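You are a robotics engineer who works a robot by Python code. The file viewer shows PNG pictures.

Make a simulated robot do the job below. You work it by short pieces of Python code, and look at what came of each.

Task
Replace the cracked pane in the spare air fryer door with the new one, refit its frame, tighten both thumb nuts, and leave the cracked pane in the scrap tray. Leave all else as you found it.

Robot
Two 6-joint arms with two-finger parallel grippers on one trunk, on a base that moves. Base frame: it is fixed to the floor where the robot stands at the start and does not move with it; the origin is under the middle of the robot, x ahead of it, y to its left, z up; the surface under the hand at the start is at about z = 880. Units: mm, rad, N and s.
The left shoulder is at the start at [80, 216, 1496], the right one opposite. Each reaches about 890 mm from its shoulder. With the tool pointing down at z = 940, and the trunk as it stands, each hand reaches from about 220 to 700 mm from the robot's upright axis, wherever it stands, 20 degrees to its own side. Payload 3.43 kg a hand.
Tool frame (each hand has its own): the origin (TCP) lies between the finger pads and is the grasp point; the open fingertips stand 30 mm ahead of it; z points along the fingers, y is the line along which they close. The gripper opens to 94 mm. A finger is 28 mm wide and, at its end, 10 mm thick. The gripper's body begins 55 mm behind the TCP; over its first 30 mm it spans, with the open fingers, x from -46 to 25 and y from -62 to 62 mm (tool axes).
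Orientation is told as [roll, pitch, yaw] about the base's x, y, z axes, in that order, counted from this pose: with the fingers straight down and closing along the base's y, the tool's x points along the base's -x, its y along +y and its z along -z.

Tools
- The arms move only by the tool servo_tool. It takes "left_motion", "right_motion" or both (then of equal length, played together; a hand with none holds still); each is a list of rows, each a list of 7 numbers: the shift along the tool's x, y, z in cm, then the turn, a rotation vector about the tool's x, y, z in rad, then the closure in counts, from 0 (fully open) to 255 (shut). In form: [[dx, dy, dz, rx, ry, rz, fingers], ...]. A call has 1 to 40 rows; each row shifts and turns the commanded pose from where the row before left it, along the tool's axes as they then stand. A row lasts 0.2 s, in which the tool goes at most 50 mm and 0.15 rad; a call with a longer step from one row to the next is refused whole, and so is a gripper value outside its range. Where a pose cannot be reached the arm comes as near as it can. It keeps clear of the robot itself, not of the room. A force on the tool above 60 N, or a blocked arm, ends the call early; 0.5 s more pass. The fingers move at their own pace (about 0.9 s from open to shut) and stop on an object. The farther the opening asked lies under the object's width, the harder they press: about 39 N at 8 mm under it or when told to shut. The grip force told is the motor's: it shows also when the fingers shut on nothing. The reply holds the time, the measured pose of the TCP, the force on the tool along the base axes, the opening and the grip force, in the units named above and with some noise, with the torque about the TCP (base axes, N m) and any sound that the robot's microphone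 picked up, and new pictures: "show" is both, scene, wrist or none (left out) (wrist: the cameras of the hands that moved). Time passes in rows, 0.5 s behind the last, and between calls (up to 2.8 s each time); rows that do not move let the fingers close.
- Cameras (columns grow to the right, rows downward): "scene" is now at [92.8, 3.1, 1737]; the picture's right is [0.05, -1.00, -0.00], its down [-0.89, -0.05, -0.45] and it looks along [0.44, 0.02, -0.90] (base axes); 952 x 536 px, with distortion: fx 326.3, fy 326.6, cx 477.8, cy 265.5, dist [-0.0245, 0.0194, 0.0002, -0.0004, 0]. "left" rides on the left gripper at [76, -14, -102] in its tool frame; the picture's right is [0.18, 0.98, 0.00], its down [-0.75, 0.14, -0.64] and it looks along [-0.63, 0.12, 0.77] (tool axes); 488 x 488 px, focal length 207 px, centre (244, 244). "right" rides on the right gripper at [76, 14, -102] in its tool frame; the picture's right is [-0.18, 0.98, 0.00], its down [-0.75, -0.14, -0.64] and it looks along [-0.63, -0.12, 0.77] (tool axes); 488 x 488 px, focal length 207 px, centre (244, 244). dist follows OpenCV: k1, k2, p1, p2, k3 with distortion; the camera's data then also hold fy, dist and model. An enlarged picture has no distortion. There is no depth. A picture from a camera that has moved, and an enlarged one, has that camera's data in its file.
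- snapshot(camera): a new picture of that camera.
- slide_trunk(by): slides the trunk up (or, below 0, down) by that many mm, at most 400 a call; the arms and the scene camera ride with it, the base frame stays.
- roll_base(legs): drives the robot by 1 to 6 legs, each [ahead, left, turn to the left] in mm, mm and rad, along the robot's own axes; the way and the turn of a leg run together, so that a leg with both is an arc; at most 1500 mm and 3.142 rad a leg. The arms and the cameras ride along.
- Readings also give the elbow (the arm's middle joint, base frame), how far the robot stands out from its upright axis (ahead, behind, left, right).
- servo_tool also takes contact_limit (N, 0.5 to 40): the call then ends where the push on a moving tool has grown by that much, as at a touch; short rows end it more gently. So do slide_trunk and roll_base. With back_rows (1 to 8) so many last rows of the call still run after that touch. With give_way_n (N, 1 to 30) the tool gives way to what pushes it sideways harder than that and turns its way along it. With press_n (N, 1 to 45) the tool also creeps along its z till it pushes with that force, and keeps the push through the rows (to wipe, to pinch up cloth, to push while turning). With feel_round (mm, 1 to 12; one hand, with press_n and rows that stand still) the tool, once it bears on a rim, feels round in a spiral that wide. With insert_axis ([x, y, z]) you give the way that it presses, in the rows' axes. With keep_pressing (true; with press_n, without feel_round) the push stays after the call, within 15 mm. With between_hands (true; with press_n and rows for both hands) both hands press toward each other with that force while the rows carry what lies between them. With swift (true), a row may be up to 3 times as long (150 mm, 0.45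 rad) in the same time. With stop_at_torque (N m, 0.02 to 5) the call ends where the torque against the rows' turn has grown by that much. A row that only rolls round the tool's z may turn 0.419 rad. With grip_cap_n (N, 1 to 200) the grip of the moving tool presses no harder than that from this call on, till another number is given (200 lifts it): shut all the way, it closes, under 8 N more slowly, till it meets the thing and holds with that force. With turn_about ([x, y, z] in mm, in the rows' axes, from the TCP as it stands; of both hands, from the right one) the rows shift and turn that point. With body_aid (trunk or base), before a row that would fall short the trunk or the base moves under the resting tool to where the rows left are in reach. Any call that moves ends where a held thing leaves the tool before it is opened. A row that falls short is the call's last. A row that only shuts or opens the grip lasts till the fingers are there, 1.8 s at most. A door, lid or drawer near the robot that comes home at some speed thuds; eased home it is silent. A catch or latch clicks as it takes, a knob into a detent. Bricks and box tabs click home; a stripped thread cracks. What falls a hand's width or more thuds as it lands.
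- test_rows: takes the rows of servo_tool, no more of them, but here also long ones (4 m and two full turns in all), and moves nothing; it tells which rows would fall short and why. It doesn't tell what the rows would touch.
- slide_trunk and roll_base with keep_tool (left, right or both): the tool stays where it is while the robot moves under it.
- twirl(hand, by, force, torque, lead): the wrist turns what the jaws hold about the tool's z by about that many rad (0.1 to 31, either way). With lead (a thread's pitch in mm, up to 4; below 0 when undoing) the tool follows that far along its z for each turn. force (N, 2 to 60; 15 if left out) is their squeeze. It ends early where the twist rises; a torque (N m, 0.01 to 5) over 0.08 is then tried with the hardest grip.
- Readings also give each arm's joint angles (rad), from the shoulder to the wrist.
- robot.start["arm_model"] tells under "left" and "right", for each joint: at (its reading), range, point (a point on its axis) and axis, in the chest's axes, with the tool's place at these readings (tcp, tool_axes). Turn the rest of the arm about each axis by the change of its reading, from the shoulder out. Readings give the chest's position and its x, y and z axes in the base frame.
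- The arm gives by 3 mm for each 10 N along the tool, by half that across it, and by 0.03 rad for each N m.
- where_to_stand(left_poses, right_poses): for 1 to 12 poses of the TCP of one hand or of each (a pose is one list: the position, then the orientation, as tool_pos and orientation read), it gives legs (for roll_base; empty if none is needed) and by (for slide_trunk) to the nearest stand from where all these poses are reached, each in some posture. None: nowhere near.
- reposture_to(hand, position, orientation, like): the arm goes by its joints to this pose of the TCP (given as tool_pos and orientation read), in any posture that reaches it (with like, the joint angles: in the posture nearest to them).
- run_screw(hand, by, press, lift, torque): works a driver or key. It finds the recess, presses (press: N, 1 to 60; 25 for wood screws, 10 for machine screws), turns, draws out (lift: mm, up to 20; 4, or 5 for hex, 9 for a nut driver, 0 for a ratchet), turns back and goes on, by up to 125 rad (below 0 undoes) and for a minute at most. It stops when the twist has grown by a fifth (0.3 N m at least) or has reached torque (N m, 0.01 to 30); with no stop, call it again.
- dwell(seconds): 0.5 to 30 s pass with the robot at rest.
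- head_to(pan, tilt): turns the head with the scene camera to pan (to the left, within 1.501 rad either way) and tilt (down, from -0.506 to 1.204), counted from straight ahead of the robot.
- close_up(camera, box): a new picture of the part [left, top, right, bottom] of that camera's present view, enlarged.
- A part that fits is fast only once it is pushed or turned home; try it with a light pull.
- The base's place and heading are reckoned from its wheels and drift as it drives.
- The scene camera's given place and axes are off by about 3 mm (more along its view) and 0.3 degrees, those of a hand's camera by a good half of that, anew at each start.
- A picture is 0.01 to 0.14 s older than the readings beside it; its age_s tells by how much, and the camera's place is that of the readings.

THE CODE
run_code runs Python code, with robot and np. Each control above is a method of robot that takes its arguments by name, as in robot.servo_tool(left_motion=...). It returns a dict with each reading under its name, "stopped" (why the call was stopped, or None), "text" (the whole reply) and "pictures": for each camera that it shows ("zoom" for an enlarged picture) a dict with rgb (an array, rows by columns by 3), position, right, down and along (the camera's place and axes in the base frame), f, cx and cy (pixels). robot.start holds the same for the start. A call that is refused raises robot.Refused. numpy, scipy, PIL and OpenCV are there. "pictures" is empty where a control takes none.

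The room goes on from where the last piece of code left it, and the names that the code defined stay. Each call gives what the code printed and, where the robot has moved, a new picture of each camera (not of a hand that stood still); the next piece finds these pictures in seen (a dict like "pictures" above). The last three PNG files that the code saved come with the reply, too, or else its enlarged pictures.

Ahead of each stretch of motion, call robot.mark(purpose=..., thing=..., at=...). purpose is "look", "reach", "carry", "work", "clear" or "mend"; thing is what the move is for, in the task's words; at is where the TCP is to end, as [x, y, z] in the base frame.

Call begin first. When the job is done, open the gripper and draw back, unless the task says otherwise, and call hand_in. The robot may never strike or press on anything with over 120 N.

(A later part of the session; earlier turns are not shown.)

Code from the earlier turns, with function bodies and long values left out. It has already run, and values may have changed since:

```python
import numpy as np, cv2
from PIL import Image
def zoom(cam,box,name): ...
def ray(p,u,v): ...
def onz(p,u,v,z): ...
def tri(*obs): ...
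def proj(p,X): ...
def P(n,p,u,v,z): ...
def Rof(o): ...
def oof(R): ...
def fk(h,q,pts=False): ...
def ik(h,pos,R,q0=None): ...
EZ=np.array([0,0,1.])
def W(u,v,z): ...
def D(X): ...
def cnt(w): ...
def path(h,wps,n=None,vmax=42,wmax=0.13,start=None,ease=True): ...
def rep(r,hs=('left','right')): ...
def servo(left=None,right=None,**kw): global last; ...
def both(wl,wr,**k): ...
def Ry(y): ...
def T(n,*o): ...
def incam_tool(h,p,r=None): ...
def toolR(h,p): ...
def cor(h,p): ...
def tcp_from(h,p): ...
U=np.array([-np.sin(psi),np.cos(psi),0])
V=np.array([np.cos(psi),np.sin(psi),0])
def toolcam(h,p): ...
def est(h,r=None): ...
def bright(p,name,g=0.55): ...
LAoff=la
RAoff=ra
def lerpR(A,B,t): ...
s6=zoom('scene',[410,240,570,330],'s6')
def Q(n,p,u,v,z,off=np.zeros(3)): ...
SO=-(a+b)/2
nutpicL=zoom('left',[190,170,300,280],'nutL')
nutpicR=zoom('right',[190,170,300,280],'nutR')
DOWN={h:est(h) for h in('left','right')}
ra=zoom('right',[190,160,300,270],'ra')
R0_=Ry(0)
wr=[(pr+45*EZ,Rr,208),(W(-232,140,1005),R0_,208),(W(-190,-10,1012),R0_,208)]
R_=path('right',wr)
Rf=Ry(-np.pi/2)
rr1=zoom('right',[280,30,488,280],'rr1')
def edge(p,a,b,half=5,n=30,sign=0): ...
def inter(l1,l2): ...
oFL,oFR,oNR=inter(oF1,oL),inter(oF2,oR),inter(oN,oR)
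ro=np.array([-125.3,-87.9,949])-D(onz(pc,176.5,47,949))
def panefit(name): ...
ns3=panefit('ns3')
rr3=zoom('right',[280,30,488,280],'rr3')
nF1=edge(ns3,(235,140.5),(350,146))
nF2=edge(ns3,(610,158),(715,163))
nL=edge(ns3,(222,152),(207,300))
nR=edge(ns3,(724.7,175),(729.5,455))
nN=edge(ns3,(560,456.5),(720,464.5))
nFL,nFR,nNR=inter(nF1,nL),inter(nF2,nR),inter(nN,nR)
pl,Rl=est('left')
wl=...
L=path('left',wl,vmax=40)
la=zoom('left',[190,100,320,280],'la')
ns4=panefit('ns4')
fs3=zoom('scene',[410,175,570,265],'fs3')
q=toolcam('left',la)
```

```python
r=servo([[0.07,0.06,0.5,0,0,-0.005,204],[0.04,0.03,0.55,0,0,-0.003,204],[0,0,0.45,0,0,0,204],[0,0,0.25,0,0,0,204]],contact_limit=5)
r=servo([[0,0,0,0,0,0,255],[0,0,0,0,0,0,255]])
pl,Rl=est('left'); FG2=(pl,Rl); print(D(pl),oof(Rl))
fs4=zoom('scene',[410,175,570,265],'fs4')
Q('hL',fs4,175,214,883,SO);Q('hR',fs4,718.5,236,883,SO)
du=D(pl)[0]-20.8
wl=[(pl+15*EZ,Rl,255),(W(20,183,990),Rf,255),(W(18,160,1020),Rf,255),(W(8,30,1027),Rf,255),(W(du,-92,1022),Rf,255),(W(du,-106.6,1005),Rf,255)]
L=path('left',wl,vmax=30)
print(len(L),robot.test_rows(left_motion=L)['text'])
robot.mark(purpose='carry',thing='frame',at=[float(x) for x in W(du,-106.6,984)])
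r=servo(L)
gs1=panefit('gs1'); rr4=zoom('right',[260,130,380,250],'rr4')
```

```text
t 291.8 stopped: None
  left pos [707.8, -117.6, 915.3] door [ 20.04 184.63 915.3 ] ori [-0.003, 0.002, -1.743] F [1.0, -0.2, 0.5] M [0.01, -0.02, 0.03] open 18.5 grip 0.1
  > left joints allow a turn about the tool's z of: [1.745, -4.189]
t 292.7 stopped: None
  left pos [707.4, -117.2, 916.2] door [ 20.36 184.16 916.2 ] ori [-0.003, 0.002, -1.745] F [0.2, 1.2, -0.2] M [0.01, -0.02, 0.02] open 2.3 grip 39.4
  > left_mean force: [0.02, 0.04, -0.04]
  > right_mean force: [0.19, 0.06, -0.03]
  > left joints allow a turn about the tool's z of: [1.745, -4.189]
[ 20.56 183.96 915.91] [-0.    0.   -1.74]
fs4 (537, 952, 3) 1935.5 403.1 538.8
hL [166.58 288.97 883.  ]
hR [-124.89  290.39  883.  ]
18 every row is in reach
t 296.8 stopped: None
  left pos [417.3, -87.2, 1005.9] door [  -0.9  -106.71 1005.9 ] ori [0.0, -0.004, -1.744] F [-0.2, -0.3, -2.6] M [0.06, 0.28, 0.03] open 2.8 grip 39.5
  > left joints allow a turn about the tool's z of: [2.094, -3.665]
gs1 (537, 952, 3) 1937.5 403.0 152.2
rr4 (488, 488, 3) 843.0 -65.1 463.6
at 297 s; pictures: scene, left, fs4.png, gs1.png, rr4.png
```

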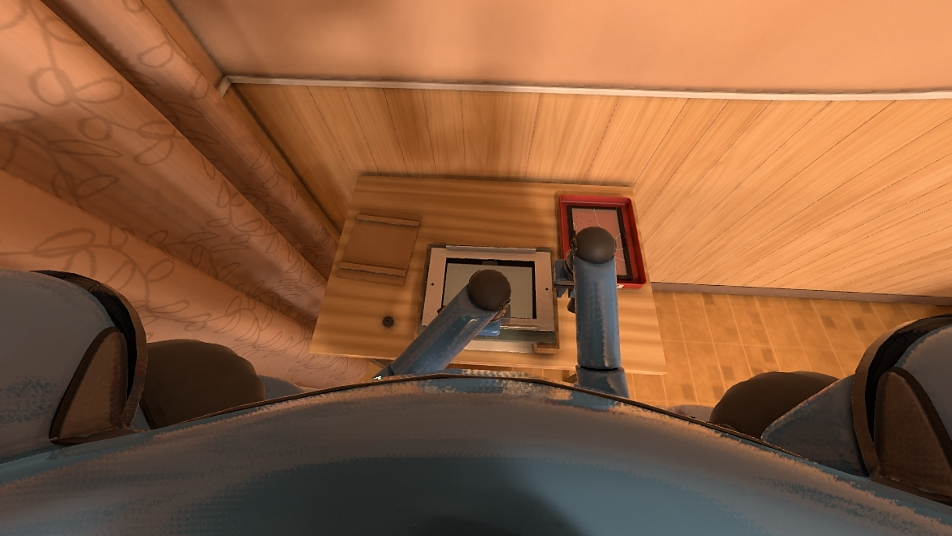

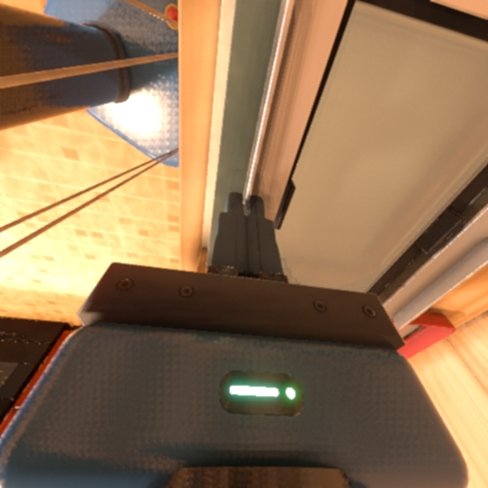

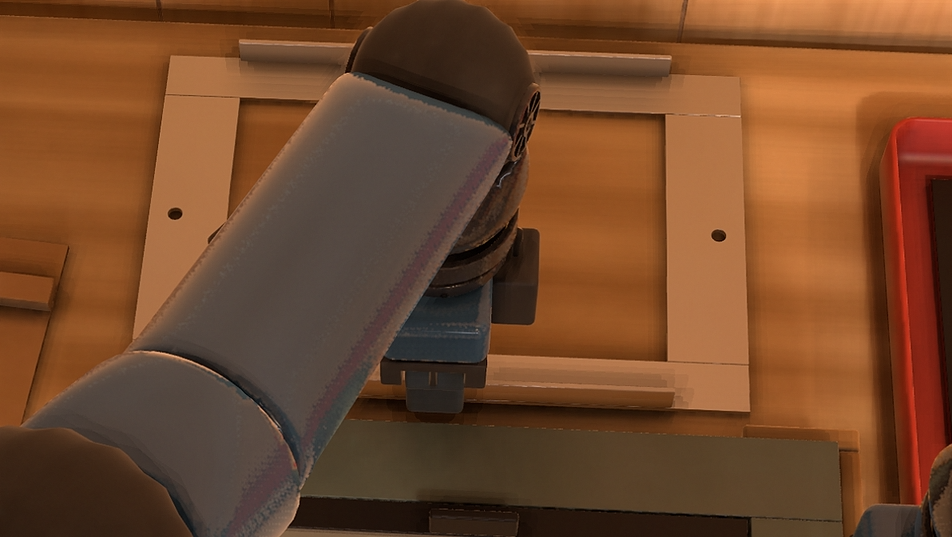

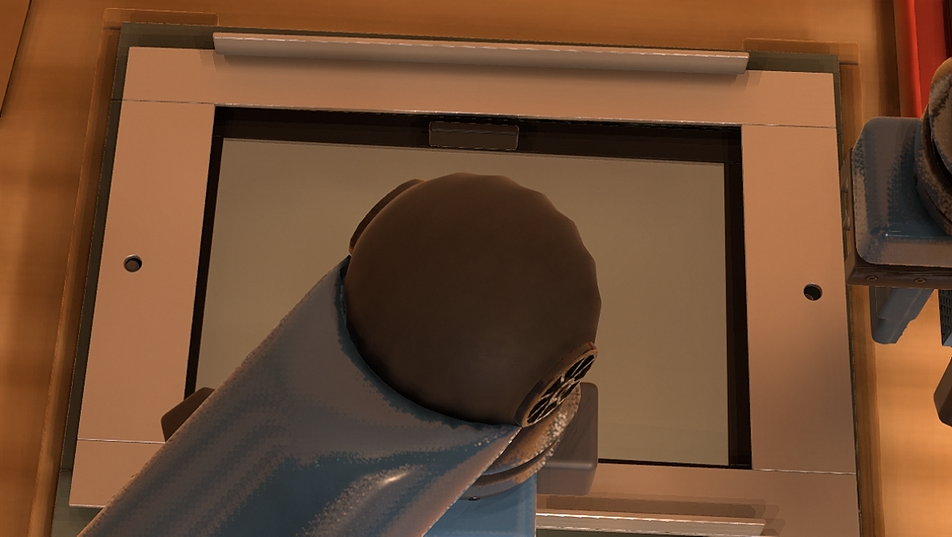

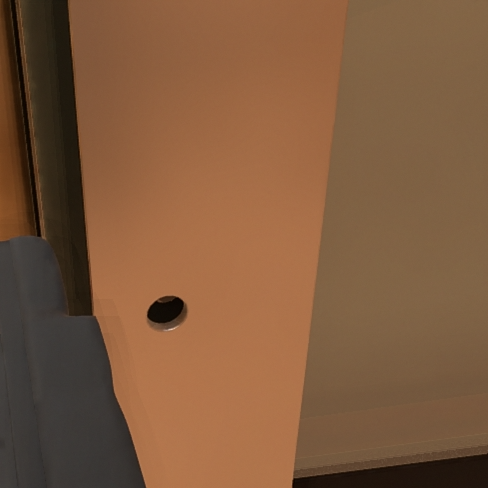

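```python
def tie(p):
    pc=cor('right',p); pc=dict(pc); return pc
sc2=dict(gs1); sc2['position']=gs1['position']+SO[0]*U+SO[1]*V
pc2=cor('right',rr4); pc2['position']=pc2['position']+ro[0]*U+ro[1]*V
pc1=cor('right',rr3); pc1['position']=pc1['position']+ro[0]*U+ro[1]*V
print(rr1['position'],rr3['position'],rr4['position'])
T('stud R top',(sc2,807,298),(pc1,122.5,334))
T('hole R',(sc2,813,292.3),(pc2,167,313))
for z in(970,972,974): Q('hL',gs1,133,263.5,z,SO);Q('hR',gs1,813,292.3,z,SO)
Q('seated hL',s6,135,275,952,SO);Q('seated hR',s6,803,309.5,952,SO)
print(D(est('left')[0]),oof(est('left')[1])*1000, est('left')[1].T@EZ*1000)
h1=zoom('scene',[424,277,440,293],'h1'); h2=zoom('scene',[538,281,554,297],'h2')
```

```text
[ 406.  -260.8 1111.3] [ 405.9 -260.8 1111.3] [ 406.  -260.8 1111.4]
stud R top [ 496.82 -248.05  962.5 ] door [-145.34   -0.25  962.5 ] [1.23, 1.23]
hole R [ 496.61 -249.29  970.59] door [-146.6    -0.25  970.59] [0.63, 0.63]
hL [144.25  -1.78 970.  ]
hR [-147.03    0.62  970.  ]
hL [143.9   -2.62 972.  ]
hR [-146.62   -0.22  972.  ]
hL [143.55  -3.46 974.  ]
hR [-146.21   -1.07  974.  ]
seated hL [145.98   0.22 952.  ]
seated hR [-145.98   -0.22  952.  ]
[  -1.28 -106.6  1005.36] [    1.05    -4.36 -1743.54] [  -4.36    1.05 -999.99]
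h1 (537, 952, 3) 5110.5 1193.4 -37.2
h2 (537, 952, 3) 5110.5 -594.3 -99.8
at 297 s; pictures: h1.png, h2.png
```

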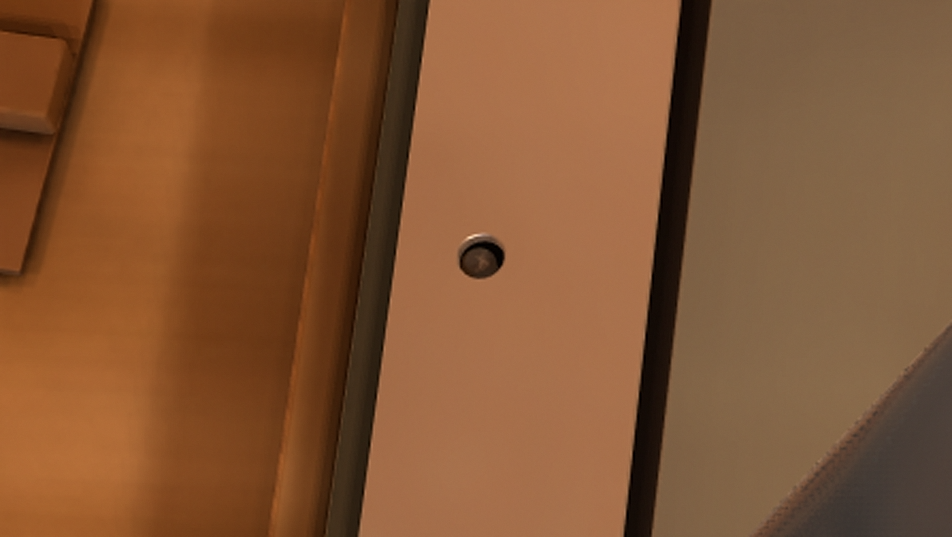

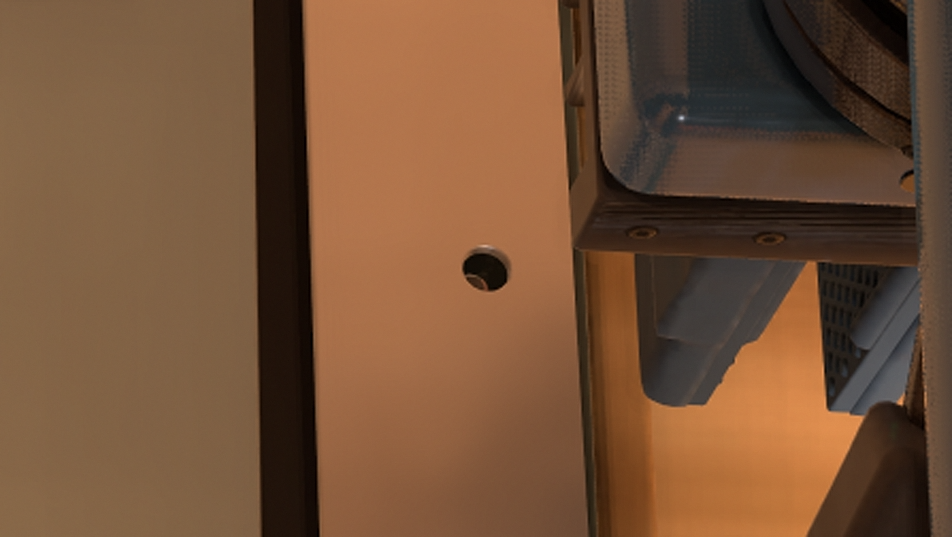

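```python
r=servo([[0.12,0.06,0.08,0,0.002,0.004,255],[0.08,0.03,0.08,0,0.001,0.002,255]])
gs2=panefit('gs2'); rr5=zoom('right',[260,130,380,250],'rr5')
h1=zoom('scene',[424,277,440,293],'h1'); h2=zoom('scene',[538,281,554,297],'h2')
def blob(p,c,r=40,thr=0.62):
    g=p['rgb'].astype(float)[...,0]; x,y=int(c[0]),int(c[1]); w=g[y-r:y+r,x-r:x+r]; m=(w<thr*np.median(w)).astype(np.uint8)
    pts=cv2.convexHull(cv2.findNonZero(m)); e=cv2.fitEllipse(pts); return np.array(e[0])+[x-r,y-r],e[1]
print(blob(h1,(478,256)),blob(h2,(480,270)),blob(rr5,(167,310),35))
print(D(est('left')[0]),oof(est('left')[1])*1000, est('left')[1].T@EZ*1000)
Image.fromarray(np.hstack([h1['rgb'][156:356,380:580],h2['rgb'][170:370,380:580],rr5['rgb'][210:410,70:270]])).resize((1200,400),Image.BICUBIC).save('holes.png')
```

```text
t 297.5 stopped: None
  left pos [418.6, -84.9, 1003.9] door [   1.59 -105.83 1003.9 ] ori [0.0, -0.004, -1.744] F [0.2, -0.6, -2.6] M [0.05, 0.34, -0.01] open 2.8 grip 38.5
  > left joints allow a turn about the tool's z of: [2.094, -3.665]
gs2 (537, 952, 3) 1937.5 403.0 152.2
rr5 (488, 488, 3) 843.0 -65.1 463.6
h1 (537, 952, 3) 5110.5 1193.4 -37.2
h2 (537, 952, 3) 5110.5 -594.3 -99.8
(array([470.28, 256.32]), (40.870243072509766, 46.80897521972656)) (array([471.  , 268.43]), (40.183773040771484, 47.97031021118164)) (array([175.6 , 309.26]), (31.048824310302734, 39.88816833496094))
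[   1.04 -105.66 1003.58] [    1.07    -4.38 -1743.54] [  -4.38    1.07 -999.99]
at 298 s; pictures: scene, h1.png, h2.png, holes.png
```

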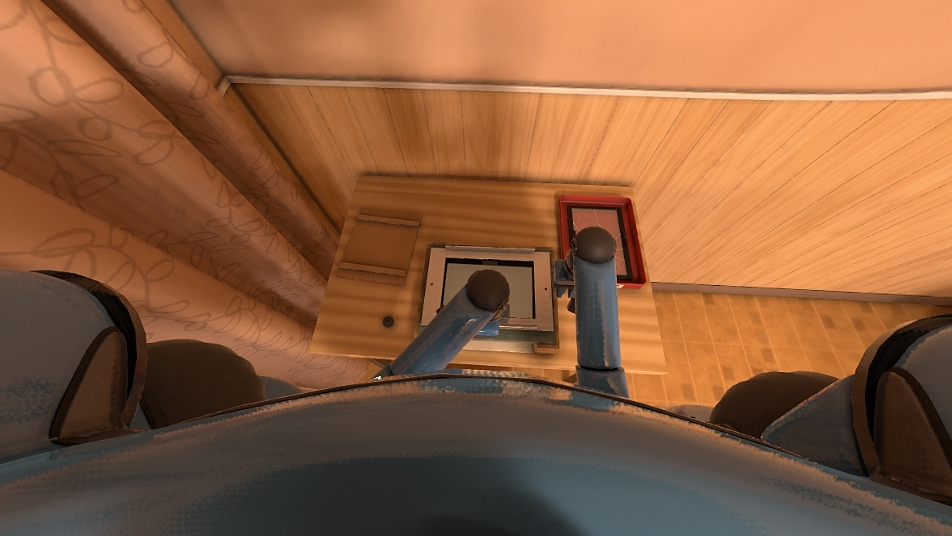

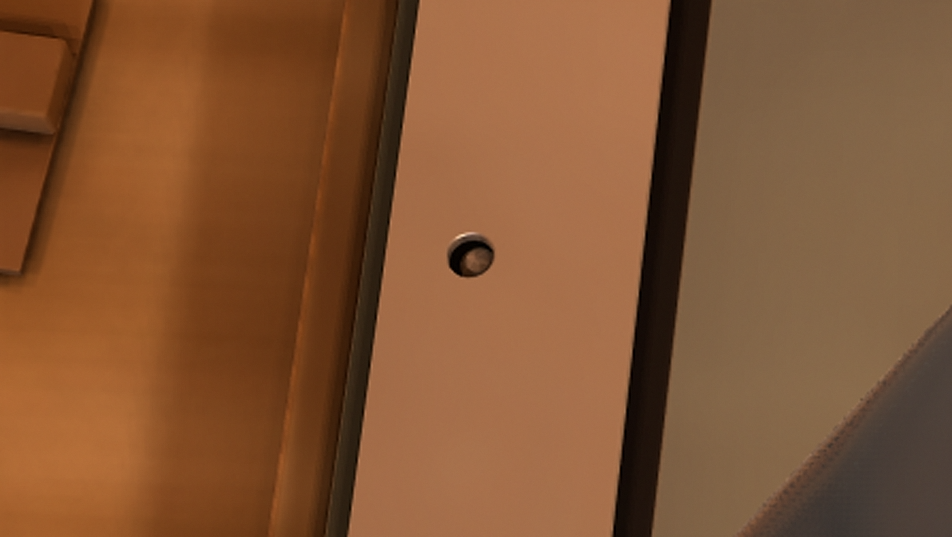

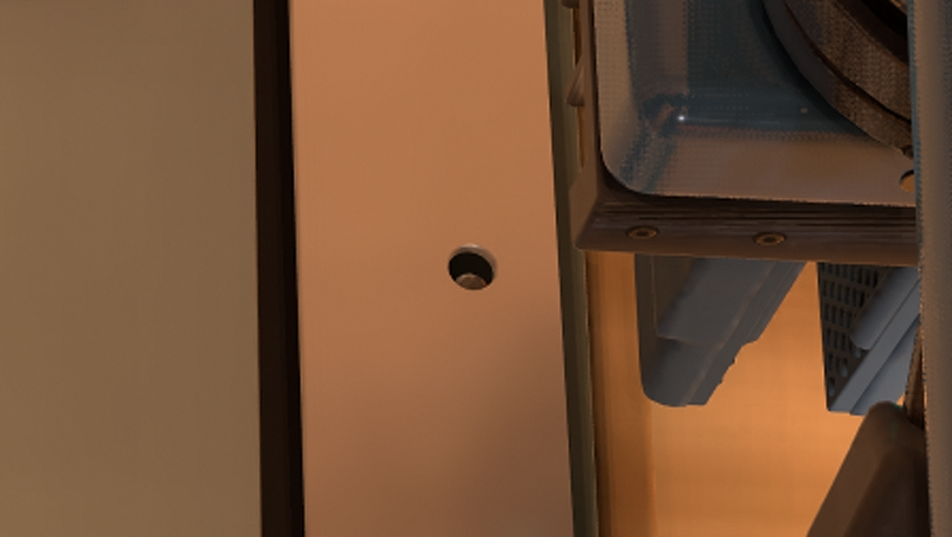

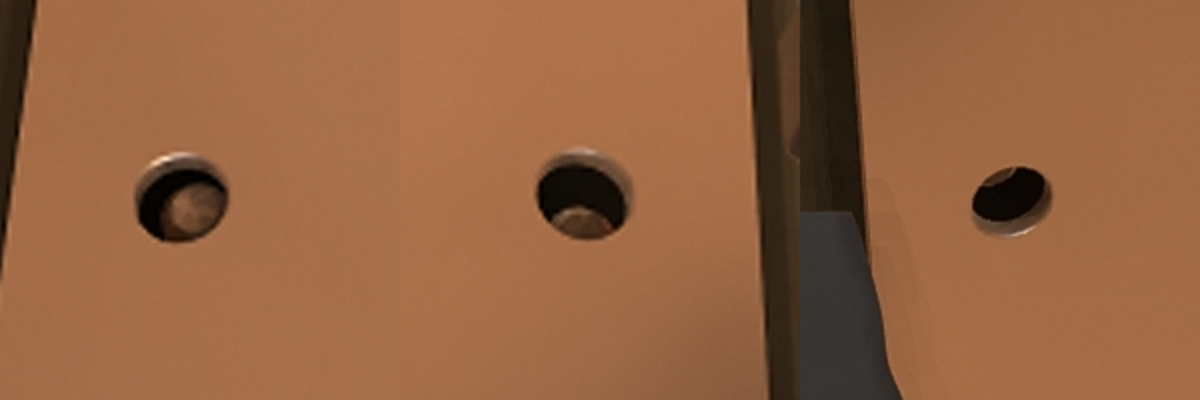

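```python
r=servo([[-0.02,0,0.15,0,0,0.002,255]]+[[0,0,0.15,0,0,0,255]]*4+[[0,0,0.25,0,0,0,255]]*4+[[0,0,0.15,0,0,0,255]]*3,contact_limit=6)
gs3=panefit('gs3'); rr6=zoom('right',[260,130,380,250],'rr6')
print(D(est('left')[0]),oof(est('left')[1])*1000, est('left')[1].T@EZ*1000)
```

```text
t 300.4 stopped: stopped in row 12 (left hand): the force on the tool changed by as much as was asked; the commanded pose now lies on the row's line, as far along as the tool got
  left pos [417.8, -85.8, 986.8] door [   0.57 -106.46  986.8 ] ori [0.009, -0.001, -1.751] F [0.4, 0.6, -3.2] M [0.12, 0.08, 0.02] open 2.6 grip 38.6
  > left joints allow a turn about the tool's z of: [2.094, -3.665]
  > stopped in row 12 (left hand): the force on the tool changed by as much as was asked; the commanded pose now lies on the row's line, as far along as the tool got
gs3 (537, 952, 3) 1937.5 403.0 152.2
rr6 (488, 488, 3) 843.0 -65.1 463.6
[   0.22 -105.95  986.45] [    8.26    -0.72 -1750.99] [  -0.72    8.26 -999.97]
at 300 s; pictures: scene, left, gs3.png, rr6.png
```

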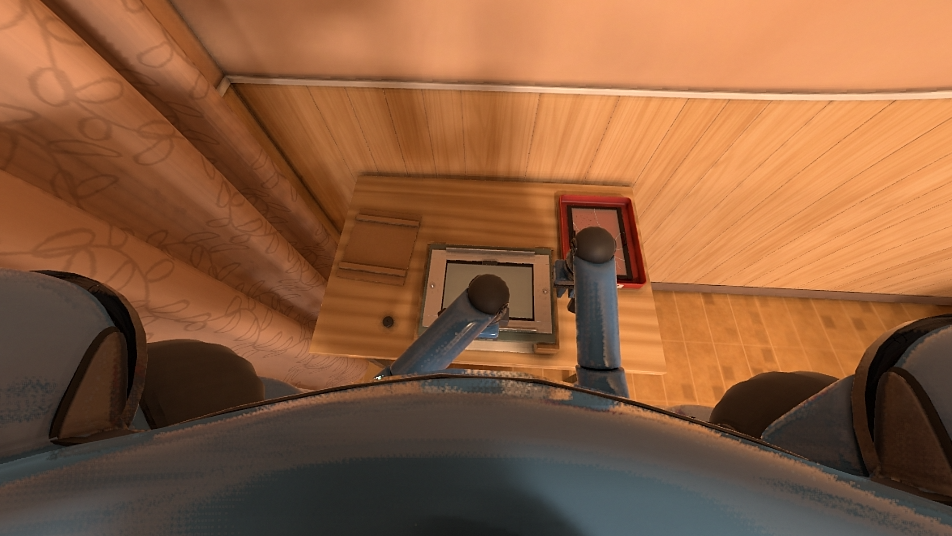

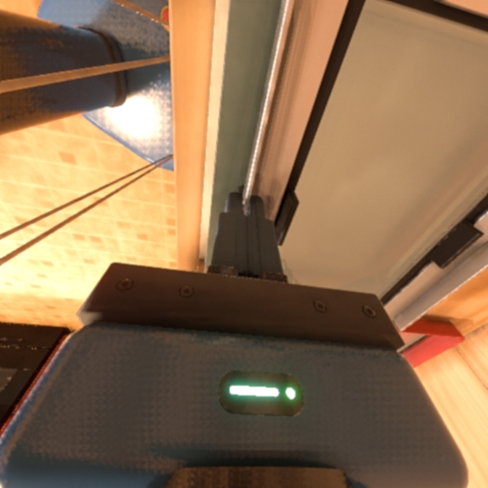

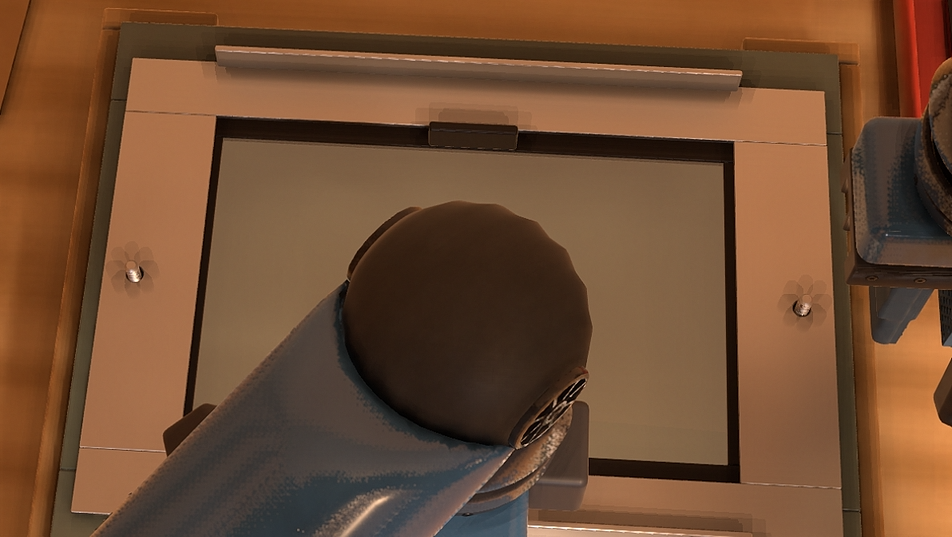

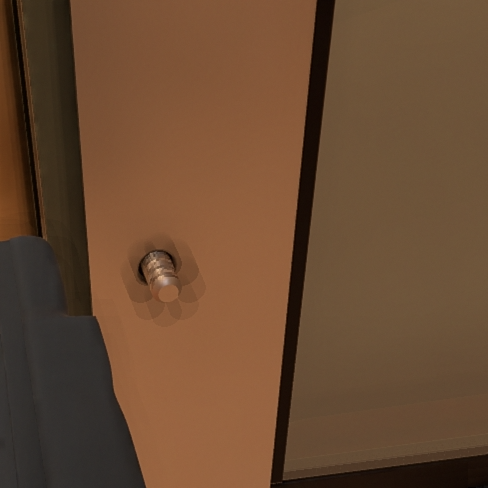

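```python
nl=zoom('scene',[372,306,404,338],'nl'); nr=zoom('scene',[571,315,603,347],'nr')
def blob2(p,c,r=110,thr=0.5):
    g=p['rgb'].astype(float)[...,0]; x,y=int(c[0]),int(c[1]); w=g[y-r:y+r,x-r:x+r]; m=(w<thr*np.percentile(w,75)).astype(np.uint8)
    pts=cv2.convexHull(cv2.findNonZero(m)); e=cv2.fitEllipse(pts); return np.array(e[0])+[x-r,y-r],e[1]
for p in(nl,nr):
    b=blob2(p,(476,268)); print(b); Q('nut',p,*b[0],887,SO)
print({h:D(DOWN[h][0]) for h in DOWN})
robot.mark(purpose='clear',thing='frame',at=[float(x) for x in est('left')[0]+28*EZ])
r=servo([[0,0,0.1,0,0,0,255],[0,0,0,0,0,0,204]])
pl,Rl=est('left')
NL_=W(263.8,-82.8,0); NR_=W(-266.5,-81.7,0)
wl=[(pl+24*EZ,Rl,204),(W(130,-98,1020),lerpR(Rl,R0_,.45),170),(W(245,-85,1000),lerpR(Rl,R0_,.9),140),(NL_+960*EZ,R0_,135),(NL_+930*EZ,R0_,135)]
wr=[(W(-245,-62,1003),R0_,150),(NR_+960*EZ,R0_,135),(NR_+930*EZ,R0_,135)]
L,R_=both(wl,wr)
print(len(L),robot.test_rows(left_motion=L,right_motion=R_)['text'])
robot.mark(purpose='reach',thing='thumb nuts',at=[float(x) for x in NL_+912.5*EZ])
r=servo(L,R_)
la=zoom('left',[190,150,300,260],'la'); ra=zoom('right',[190,150,300,260],'ra'); bright(la,'la',.7); bright(ra,'ra',.7)
gs4=panefit('gs4')
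```

```text
nl (537, 952, 3) 5110.5 1885.4 -617.3
nr (537, 952, 3) 5110.5 -1240.9 -760.4
(array([476.94, 262.93]), (176.89340209960938, 178.99057006835938))
nut [264.84 -81.96 887.  ]
Traceback (most recent call last):
  File "code48", line 7, in <module>
    b=blob2(p,(476,268)); print(b); Q('nut',p,*b[0],887,SO)
  File "code48", line 5, in blob2
    pts=cv2.convexHull(cv2.findNonZero(m)); e=cv2.fitEllipse(pts); return np.array(e[0])+[x-r,y-r],e[1]
cv2.error: OpenCV(4.12.0) /io/opencv/modules/imgproc/src/convhull.cpp:143: error: (-215:Assertion failed) total >= 0 && (depth == CV_32F || depth == CV_32S) in function 'convexHull'
at 300 s; pictures: nl.png, nr.png
```

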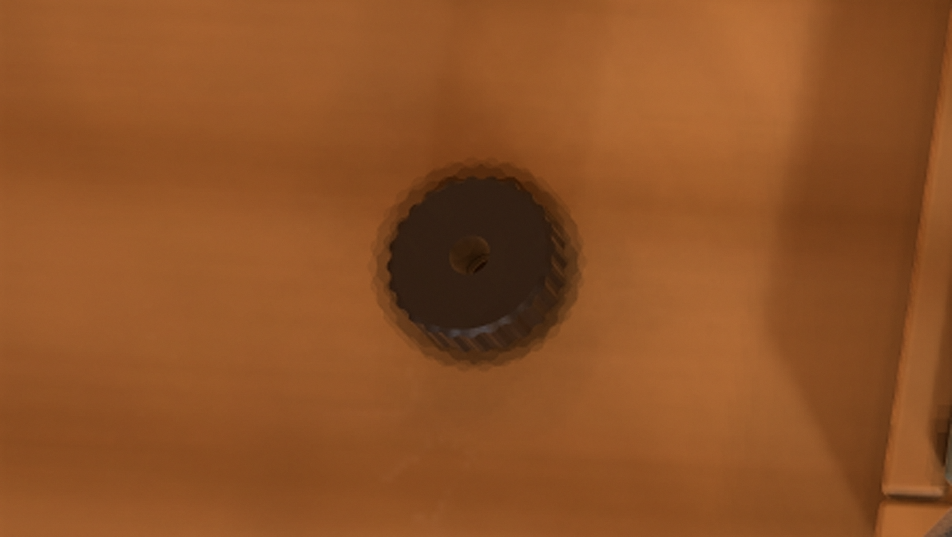

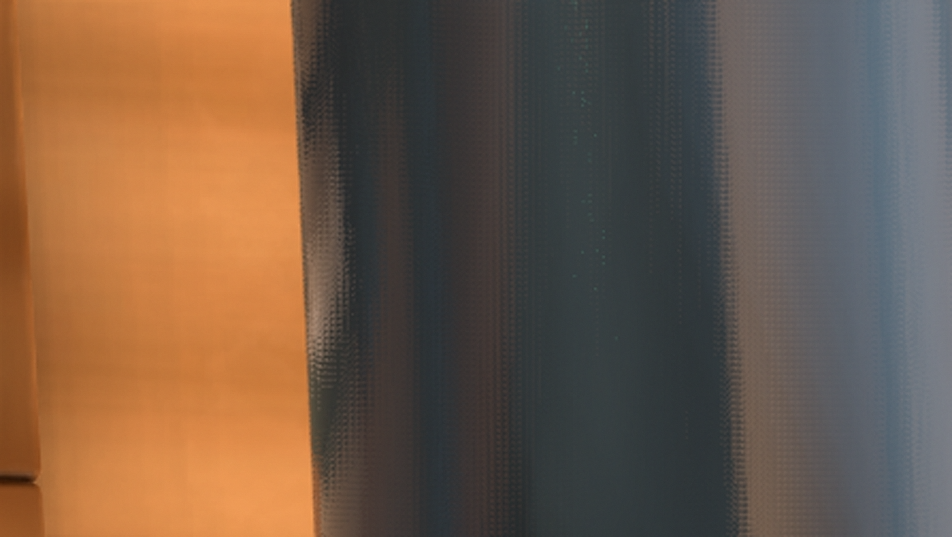

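```python
nr=zoom('right',[118,75,178,135],'nr')
pc=cor('right',nr); pc['position']=pc['position']+ro[0]*U+ro[1]*V
b=blob2(nr,(244,244),r=200,thr=0.35); print(b, D(onz(pc,*b[0],887)))
print({h:D(DOWN[h][0]) for h in DOWN})
robot.mark(purpose='clear',thing='frame',at=[float(x) for x in est('left')[0]+28*EZ])
r=servo([[0,0,0.1,0,0,0,255],[0,0,0,0,0,0,204]])
pl,Rl=est('left')
NL_=W(264.3,-82.4,0); NR_=W(-266.5,-81.7,0)
wl=[(pl+24*EZ,Rl,204),(W(130,-98,1020),lerpR(Rl,R0_,.45),170),(W(245,-85,1000),lerpR(Rl,R0_,.9),140),(NL_+960*EZ,R0_,135),(NL_+930*EZ,R0_,135)]
wr=[(W(-245,-62,1003),R0_,150),(NR_+960*EZ,R0_,135),(NR_+930*EZ,R0_,135)]
L,R_=both(wl,wr)
print(len(L),robot.test_rows(left_motion=L,right_motion=R_)['text'])
robot.mark(purpose='reach',thing='thumb nuts',at=[float(x) for x in NL_+912.5*EZ])
r=servo(L,R_)
la=zoom('left',[190,150,300,260],'la'); ra=zoom('right',[190,150,300,260],'ra'); bright(la,'la',.7); bright(ra,'ra',.7)
gs4=panefit('gs4')
```

```text
nr (488, 488, 3) 1686.0 1024.8 1374.5
(array([270.39, 245.87]), (265.35845947265625, 322.2984313964844)) [-263.45  -81.49  887.  ]
{'left': array([264.36, -83.08, 910.09]), 'right': array([-265.83,  -81.69,  910.42])}
t 301.2 stopped: None
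  left pos [418.9, -86.8, 984.6] door [  -0.22 -105.2   984.6 ] ori [0.005, -0.002, -1.752] F [-0.4, 0.1, -0.3] M [-0.03, 0.0, 0.01] open 18.4 grip 0.0
  > left joints allow a turn about the tool's z of: [2.094, -3.665]
20 every row is in reach
t 305.7 stopped: None
  left pos [485.3, 172.5, 930.0] door [266.7  -85.23 930.  ] ori [0.002, 0.006, -0.172] F [0.6, -0.1, -0.4] M [0.01, 0.0, 0.03] open 44.6 grip 0.0
  right pos [396.4, -352.4, 930.1] door [-265.66  -80.85  930.1 ] ori [-0.003, 0.003, -0.176] F [0.1, 0.1, -0.4] M [-0.01, 0.0, 0.01] open 43.9 grip 0.0
  > left joints allow a turn about the tool's z of: [2.793, -3.142]
  > right joints allow a turn about the tool's z of: [3.142, -2.793]
la (488, 488, 3) 919.6 239.6 417.0
ra (488, 488, 3) 919.6 239.6 417.0
gs4 (537, 952, 3) 1937.5 403.0 152.2
at 306 s; pictures: scene, right, left, la.png, ra.png, gs4.png
```

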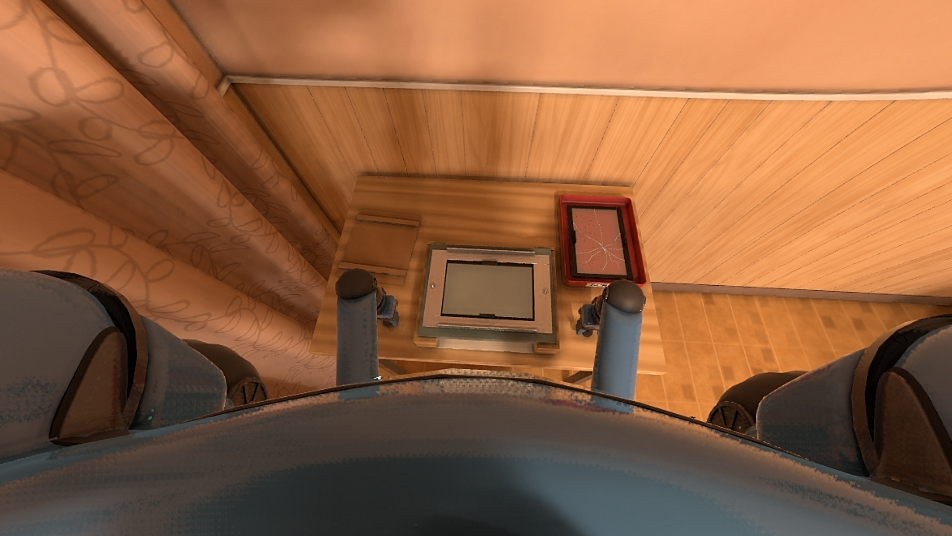

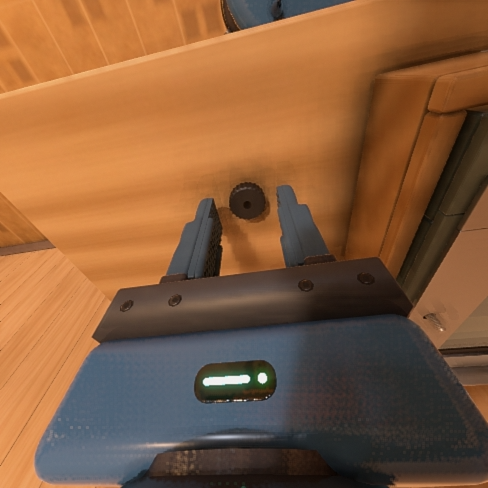

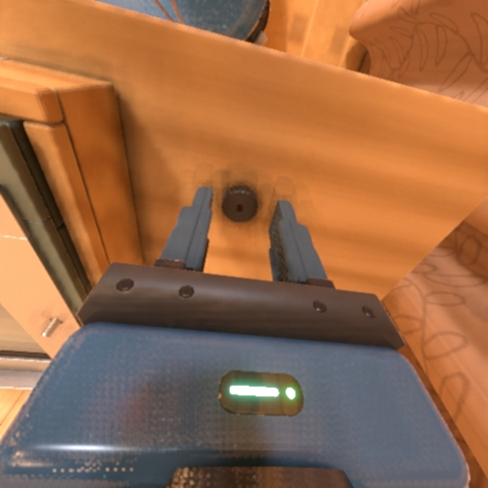

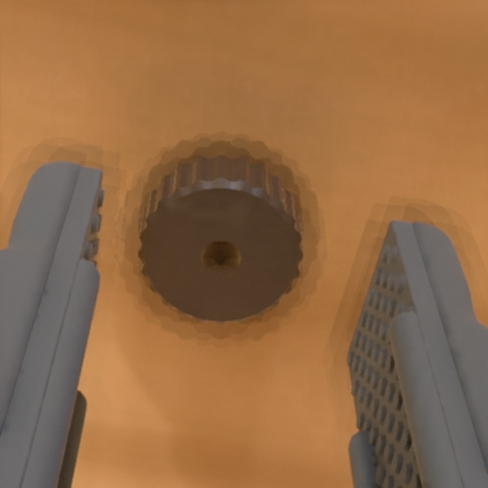

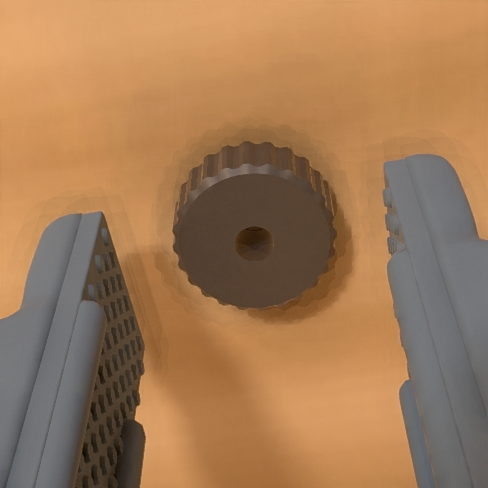

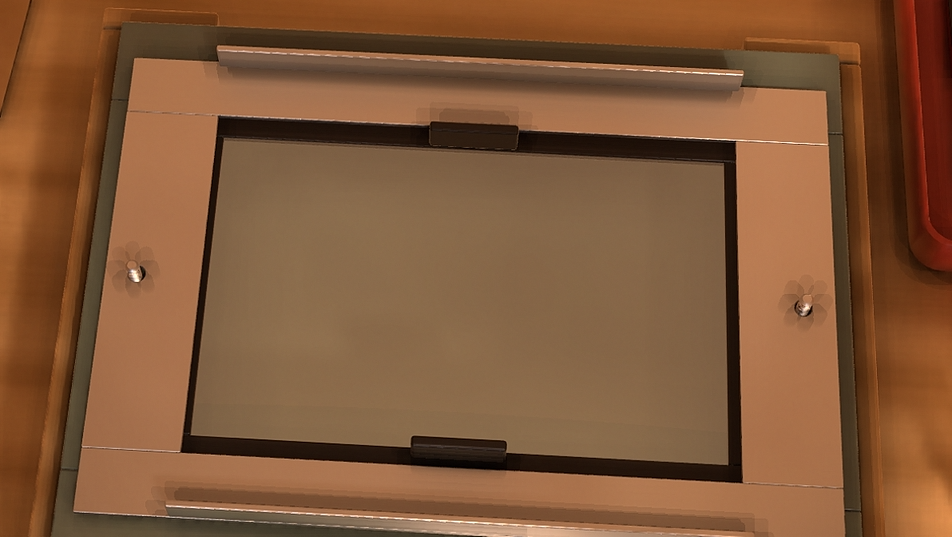

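```python
for h,p,uv,e in(('left',nutpicL,(234.5,231),((145,225),(326,225))),('right',nutpicR,(258,216),((169,210),(347,210))),('left',LAoff,(233,229),None),('right',RAoff,(256,217),None)):
    q=toolcam(h,p); print(h,[onz(q,*uv,z) for z in(17,18)], e and np.linalg.norm(onz(q,*e[0],18)-onz(q,*e[1],18)))
for h,p,uv,e in(('left',la,(221,257),((139,250),(303,250))),('right',ra,(254.5,244.5),((173,240),(337,240)))):
    q=toolcam(h,p); print(h,D(est(h)[0]),D(tcp_from(h,p)[0]))
    for z in(35,37,39): print(z,onz(q,*uv,z),np.linalg.norm(onz(q,*e[0],z+1)-onz(q,*e[1],z+1)))
```

```text
left [array([-0.72,  0.35, 17.  ]), array([-1.39,  0.47, 18.  ])] 27.639553461280478
right [array([-0.26,  0.23, 17.  ]), array([-0.9 ,  0.13, 18.  ])] 27.608476178645915
left [array([-0.41,  0.06, 17.  ]), array([-1.07,  0.17, 18.  ])] None
right [array([-0.38, -0.11, 17.  ]), array([-1.03, -0.21, 18.  ])] None
left [266.18 -84.15 930.05] [267.8  -82.76 929.71]
35 [-0.73 -2.05 35.  ] 27.418533318187947
37 [-1.87 -1.89 37.  ] 27.82234087810235
39 [-3.02 -1.72 39.  ] 28.22614843801675
right [-266.25  -80.62  930.02] [-265.77  -81.    929.88]
35 [ 0.14 -0.01 35.  ] 27.871763540906834
37 [-0.97 -0.18 37.  ] 28.27279610984074
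39 [-2.09 -0.35 39.  ] 28.67382867877465
at 306 s; pictures: none, as the robot has not moved
```

```python
r=servo([[-0.06,-0.14,0.7,0,0,0,138],[-0.03,-0.06,0.7,0,0,0,142],[0,0,0.35,0,0,0,146],[0,0,0,0,0,0,255]],
        [[0,0,0.7,0,0,0,138],[0,0,0.7,0,0,0,142],[0,0,0.35,0,0,0,146],[0,0,0,0,0,0,255]])
gl=zoom('left',[190,170,300,280],'gl'); gr=zoom('right',[190,170,300,280],'gr'); bright(gl,'gl',.7); bright(gr,'gr',.7)
assert r['left_grip_force']>20 and r['right_grip_force']>20 and 24<r['left_opening']<30 and 24<r['right_opening']<30
pl,Rl=est('left'); pr,Rr=est('right')
wl=[(pl+30*EZ,R0_,255),(W(238,-62,1003),R0_,255),(W(175,-18,1029),R0_,255),(W(145.3,0.3,1030),R0_,255)]
wr=[(pr+30*EZ,R0_,255),(W(-238,-62,1003),R0_,255),(W(-175,-18,1029),R0_,255),(W(-145.3,-0.3,1030),R0_,255)]
L,R_=both(wl,wr,vmax=32)
print(len(L),robot.test_rows(left_motion=L,right_motion=R_)['text'])
robot.mark(purpose='carry',thing='thumb nuts',at=[float(x) for x in W(145.3,0.3,990)])
r=servo(L,R_)
la=zoom('left',[205,160,285,240],'la'); ra=zoom('right',[205,160,285,240],'ra'); bright(la,'la',.7); bright(ra,'ra',.7)
gs5=panefit('gs5')
```

```text
t 307.8 stopped: None
  left pos [487.7, 168.9, 911.7] door [263.57 -82.24 911.7 ] ori [0.002, 0.006, -0.172] F [0.8, 0.1, -0.5] M [0.0, -0.01, -0.04] open 26.4 grip 39.0
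  right pos [397.2, -352.2, 912.1] door [-265.32  -80.1   912.1 ] ori [-0.003, -0.007, -0.176] F [0.4, 0.2, 0.6] M [-0.01, -0.01, 0.01] open 26.4 grip 39.0
  > left joints allow a turn about the tool's z of: [2.793, -3.142]
  > right joints allow a turn about the tool's z of: [3.142, -2.793]
gl (488, 488, 3) 919.6 239.6 328.3
gr (488, 488, 3) 919.6 239.6 328.3
10 every row is in reach
t 310.4 stopped: None
  left pos [547.1, 40.2, 1031.0] door [ 147.26   -1.22 1031.  ] ori [-0.006, -0.004, -0.179] F [-0.6, 0.4, 0.1] M [-0.01, 0.02, 0.04] open 26.4 grip 38.7
  right pos [497.4, -249.0, 1028.6] door [-146.17    0.49 1028.6 ] ori [0.003, 0.006, -0.177] F [0.0, 0.0, 0.5] M [-0.04, -0.02, -0.01] open 26.4 grip 38.3
  > left joints allow a turn about the tool's z of: [3.142, -2.793]
  > right joints allow a turn about the tool's z of: [2.793, -3.142]
la (488, 488, 3) 1264.5 237.9 512.4
ra (488, 488, 3) 1264.5 237.9 512.4
gs5 (537, 952, 3) 1937.5 403.0 152.2
at 310 s; pictures: scene, right, left, la.png, ra.png, gs5.png
```

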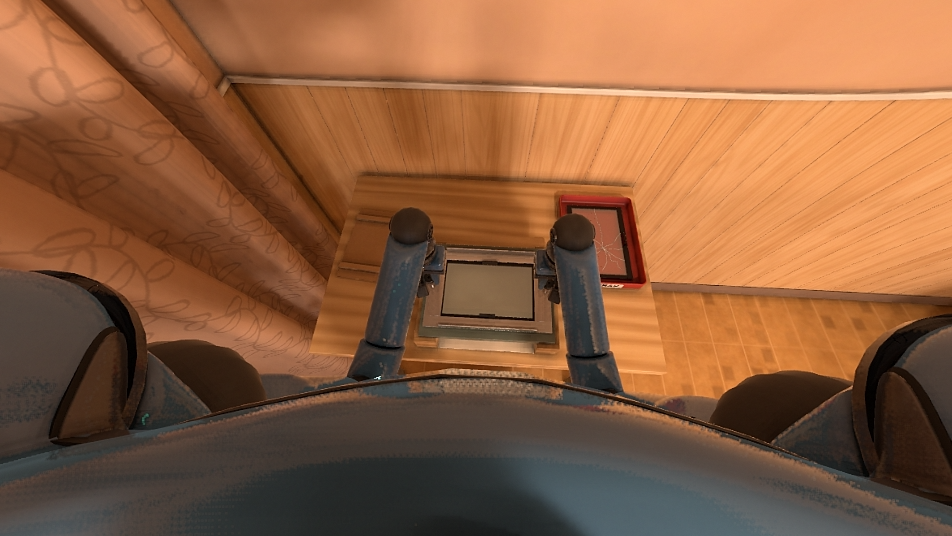

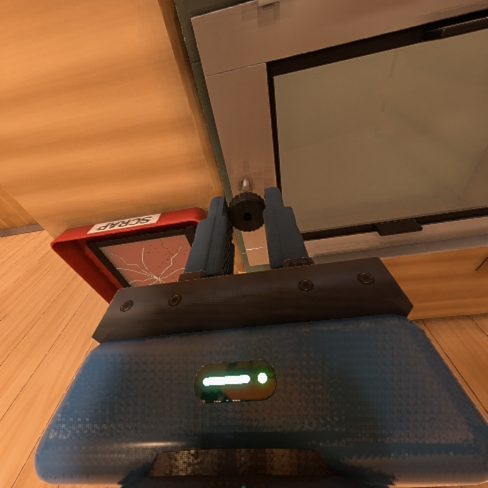

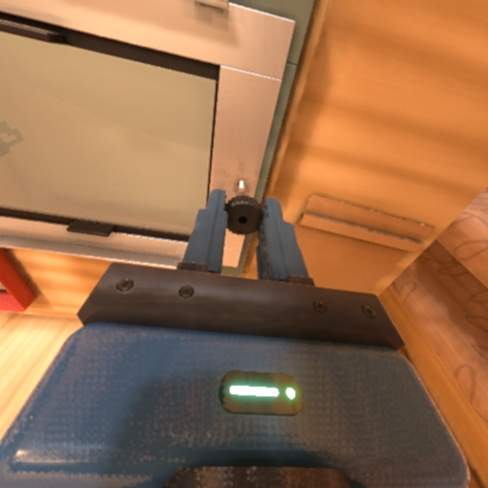

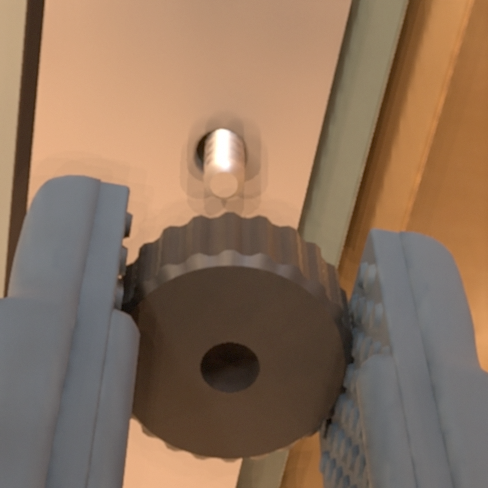

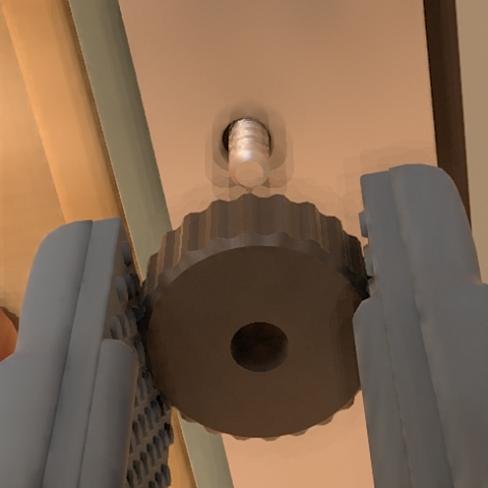

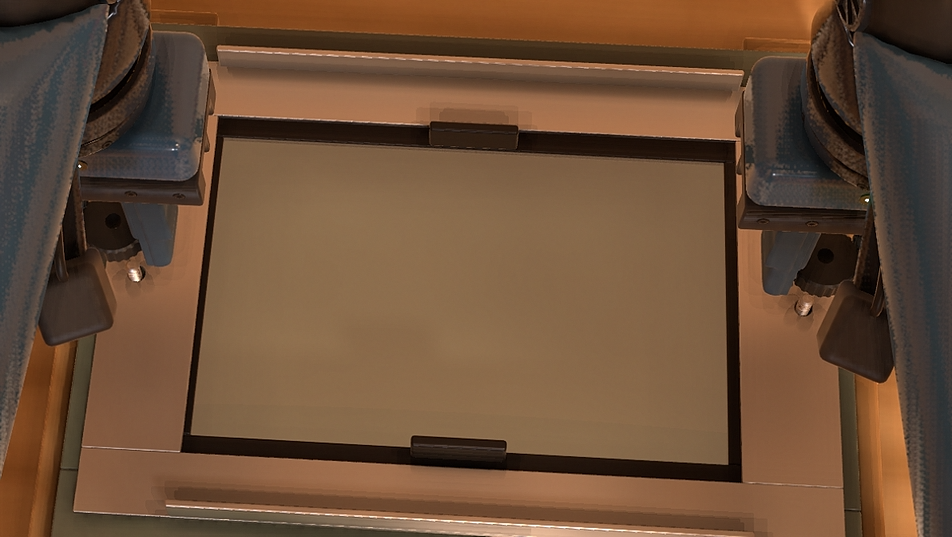

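```python
for h,p,st,ho,e,ss,sh in(('left',la,(223,185),(230,368),None,(132,264),(114,220.5)),('right',ra,(250,174),(259,347),None,(807.3,298),(825.5,255))):
    pe,Re=est(h); t,Rt_=tcp_from(h,p); print(h,D(pe),D(t),Re.T@EZ*1000)
    q=toolcam(h,p); zt=0.5*(pe[2]+t[2])
    for zs in(962.5,964.5):
        for zn in(19,):
            S=onz(q,*st,zt-zs); N=onz(q,*ho,zn); Nb=N+[0,0,13]
            dw=Re@(S-Nb); print(' hand',zs,zn,'stud',S,'nut',N,'shift u,v,z',dw@U,dw@V,dw[2])
        a=D(onz(gs5,*ss,zs))+SO; b=D(onz(gs5,*sh,zt-19))+SO; print(' scene',a,b,a-b)
```

```text
left [ 146.76   -0.77 1030.79] [ 146.85   -0.91 1029.11] [  -3.61   -5.61 -999.98]
 hand 962.5 19 stud [-1.98 -0.87 67.45] nut [-0.67  0.23 19.  ] shift u,v,z -1.296103577251976 1.4386248098072185 -35.4383618581915
 scene [145.97   0.91 962.5 ] [ 147.16   -0.43 1010.95] [ -1.19   1.34 -48.45]
 hand 964.5 19 stud [-1.04 -1.01 65.45] nut [-0.67  0.23 19.  ] shift u,v,z -1.4281004899440255 0.49128202228002726 -33.440973737068425
 scene [145.62   0.08 964.5 ] [ 147.16   -0.43 1010.95] [ -1.54   0.51 -46.45]
right [-146.44    0.74 1029.04] [-144.77   -0.74 1029.17] [   4.04    2.19 -999.99]
 hand 962.5 19 stud [-1.18 -1.04 66.61] nut [-0.01 -0.18 19.  ] shift u,v,z -0.7882228013363642 1.0315429029386627 -34.61262632080564
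 scene [-146.06    0.82  962.5 ] [-144.58    0.27 1010.11] [ -1.48   0.55 -47.61]
 hand 964.5 19 stud [-0.26 -0.89 64.61] nut [-0.01 -0.18 19.  ] shift u,v,z -0.640760065374839 0.11681396499108507 -32.60859060292076
 scene [-145.66   -0.02  964.5 ] [-144.58    0.27 1010.11] [ -1.08  -0.29 -45.61]
at 310 s; pictures: none, as the robot has not moved
```

```python
pl,Rl=est('left'); pr,Rr=est('right')
tl=pl-1.4*U+0.8*V; tr=pr-0.9*U+0.3*V
L,R_=both([(tl-18*EZ,Rl,255),(tl-31.5*EZ,Rl,255)],[(tr-18*EZ,Rr,255),(tr-30.5*EZ,Rr,255)],vmax=14)
r=servo(L,R_)
n1=zoom('scene',[420,270,444,294],'n1'); n2=zoom('scene',[535,275,559,299],'n2'); bright(n1,'n1',.6); bright(n2,'n2',.6)
la=zoom('left',[205,160,285,240],'la'); ra=zoom('right',[205,160,285,240],'ra')
for h,p in(('left',la),('right',ra)): print(h,D(est(h)[0]),D(tcp_from(h,p)[0]),est(h)[1].T@EZ*1000)
```

```text
t 311.6 stopped: None
  left pos [547.8, 37.9, 999.9] door [145.12  -0.13 999.9 ] ori [-0.006, -0.004, -0.179] F [0.5, 0.2, 0.9] M [-0.03, 0.0, 0.03] open 26.4 grip 38.9
  right pos [497.2, -250.4, 1001.2] door [-147.59    0.53 1001.2 ] ori [0.003, 0.006, -0.177] F [-0.4, 0.1, 0.7] M [0.0, -0.02, 0.03] open 26.4 grip 39.3
  > left joints allow a turn about the tool's z of: [3.142, -2.793]
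  > right joints allow a turn about the tool's z of: [2.793, -3.142]
n1 (537, 952, 3) 5110.5 1193.4 10.1
n2 (537, 952, 3) 5110.5 -609.6 -68.5
la (488, 488, 3) 1264.5 237.9 512.4
ra (488, 488, 3) 1264.5 237.9 512.4
left [144.3    0.61 999.85] [144.96   1.12 998.87] [  -4.5    -5.93 -999.97]
right [-147.44    0.15 1000.47] [-146.76   -1.24 1000.21] [   4.58    2.13 -999.99]
at 312 s; pictures: scene, right, left, n2.png, la.png, ra.png
```

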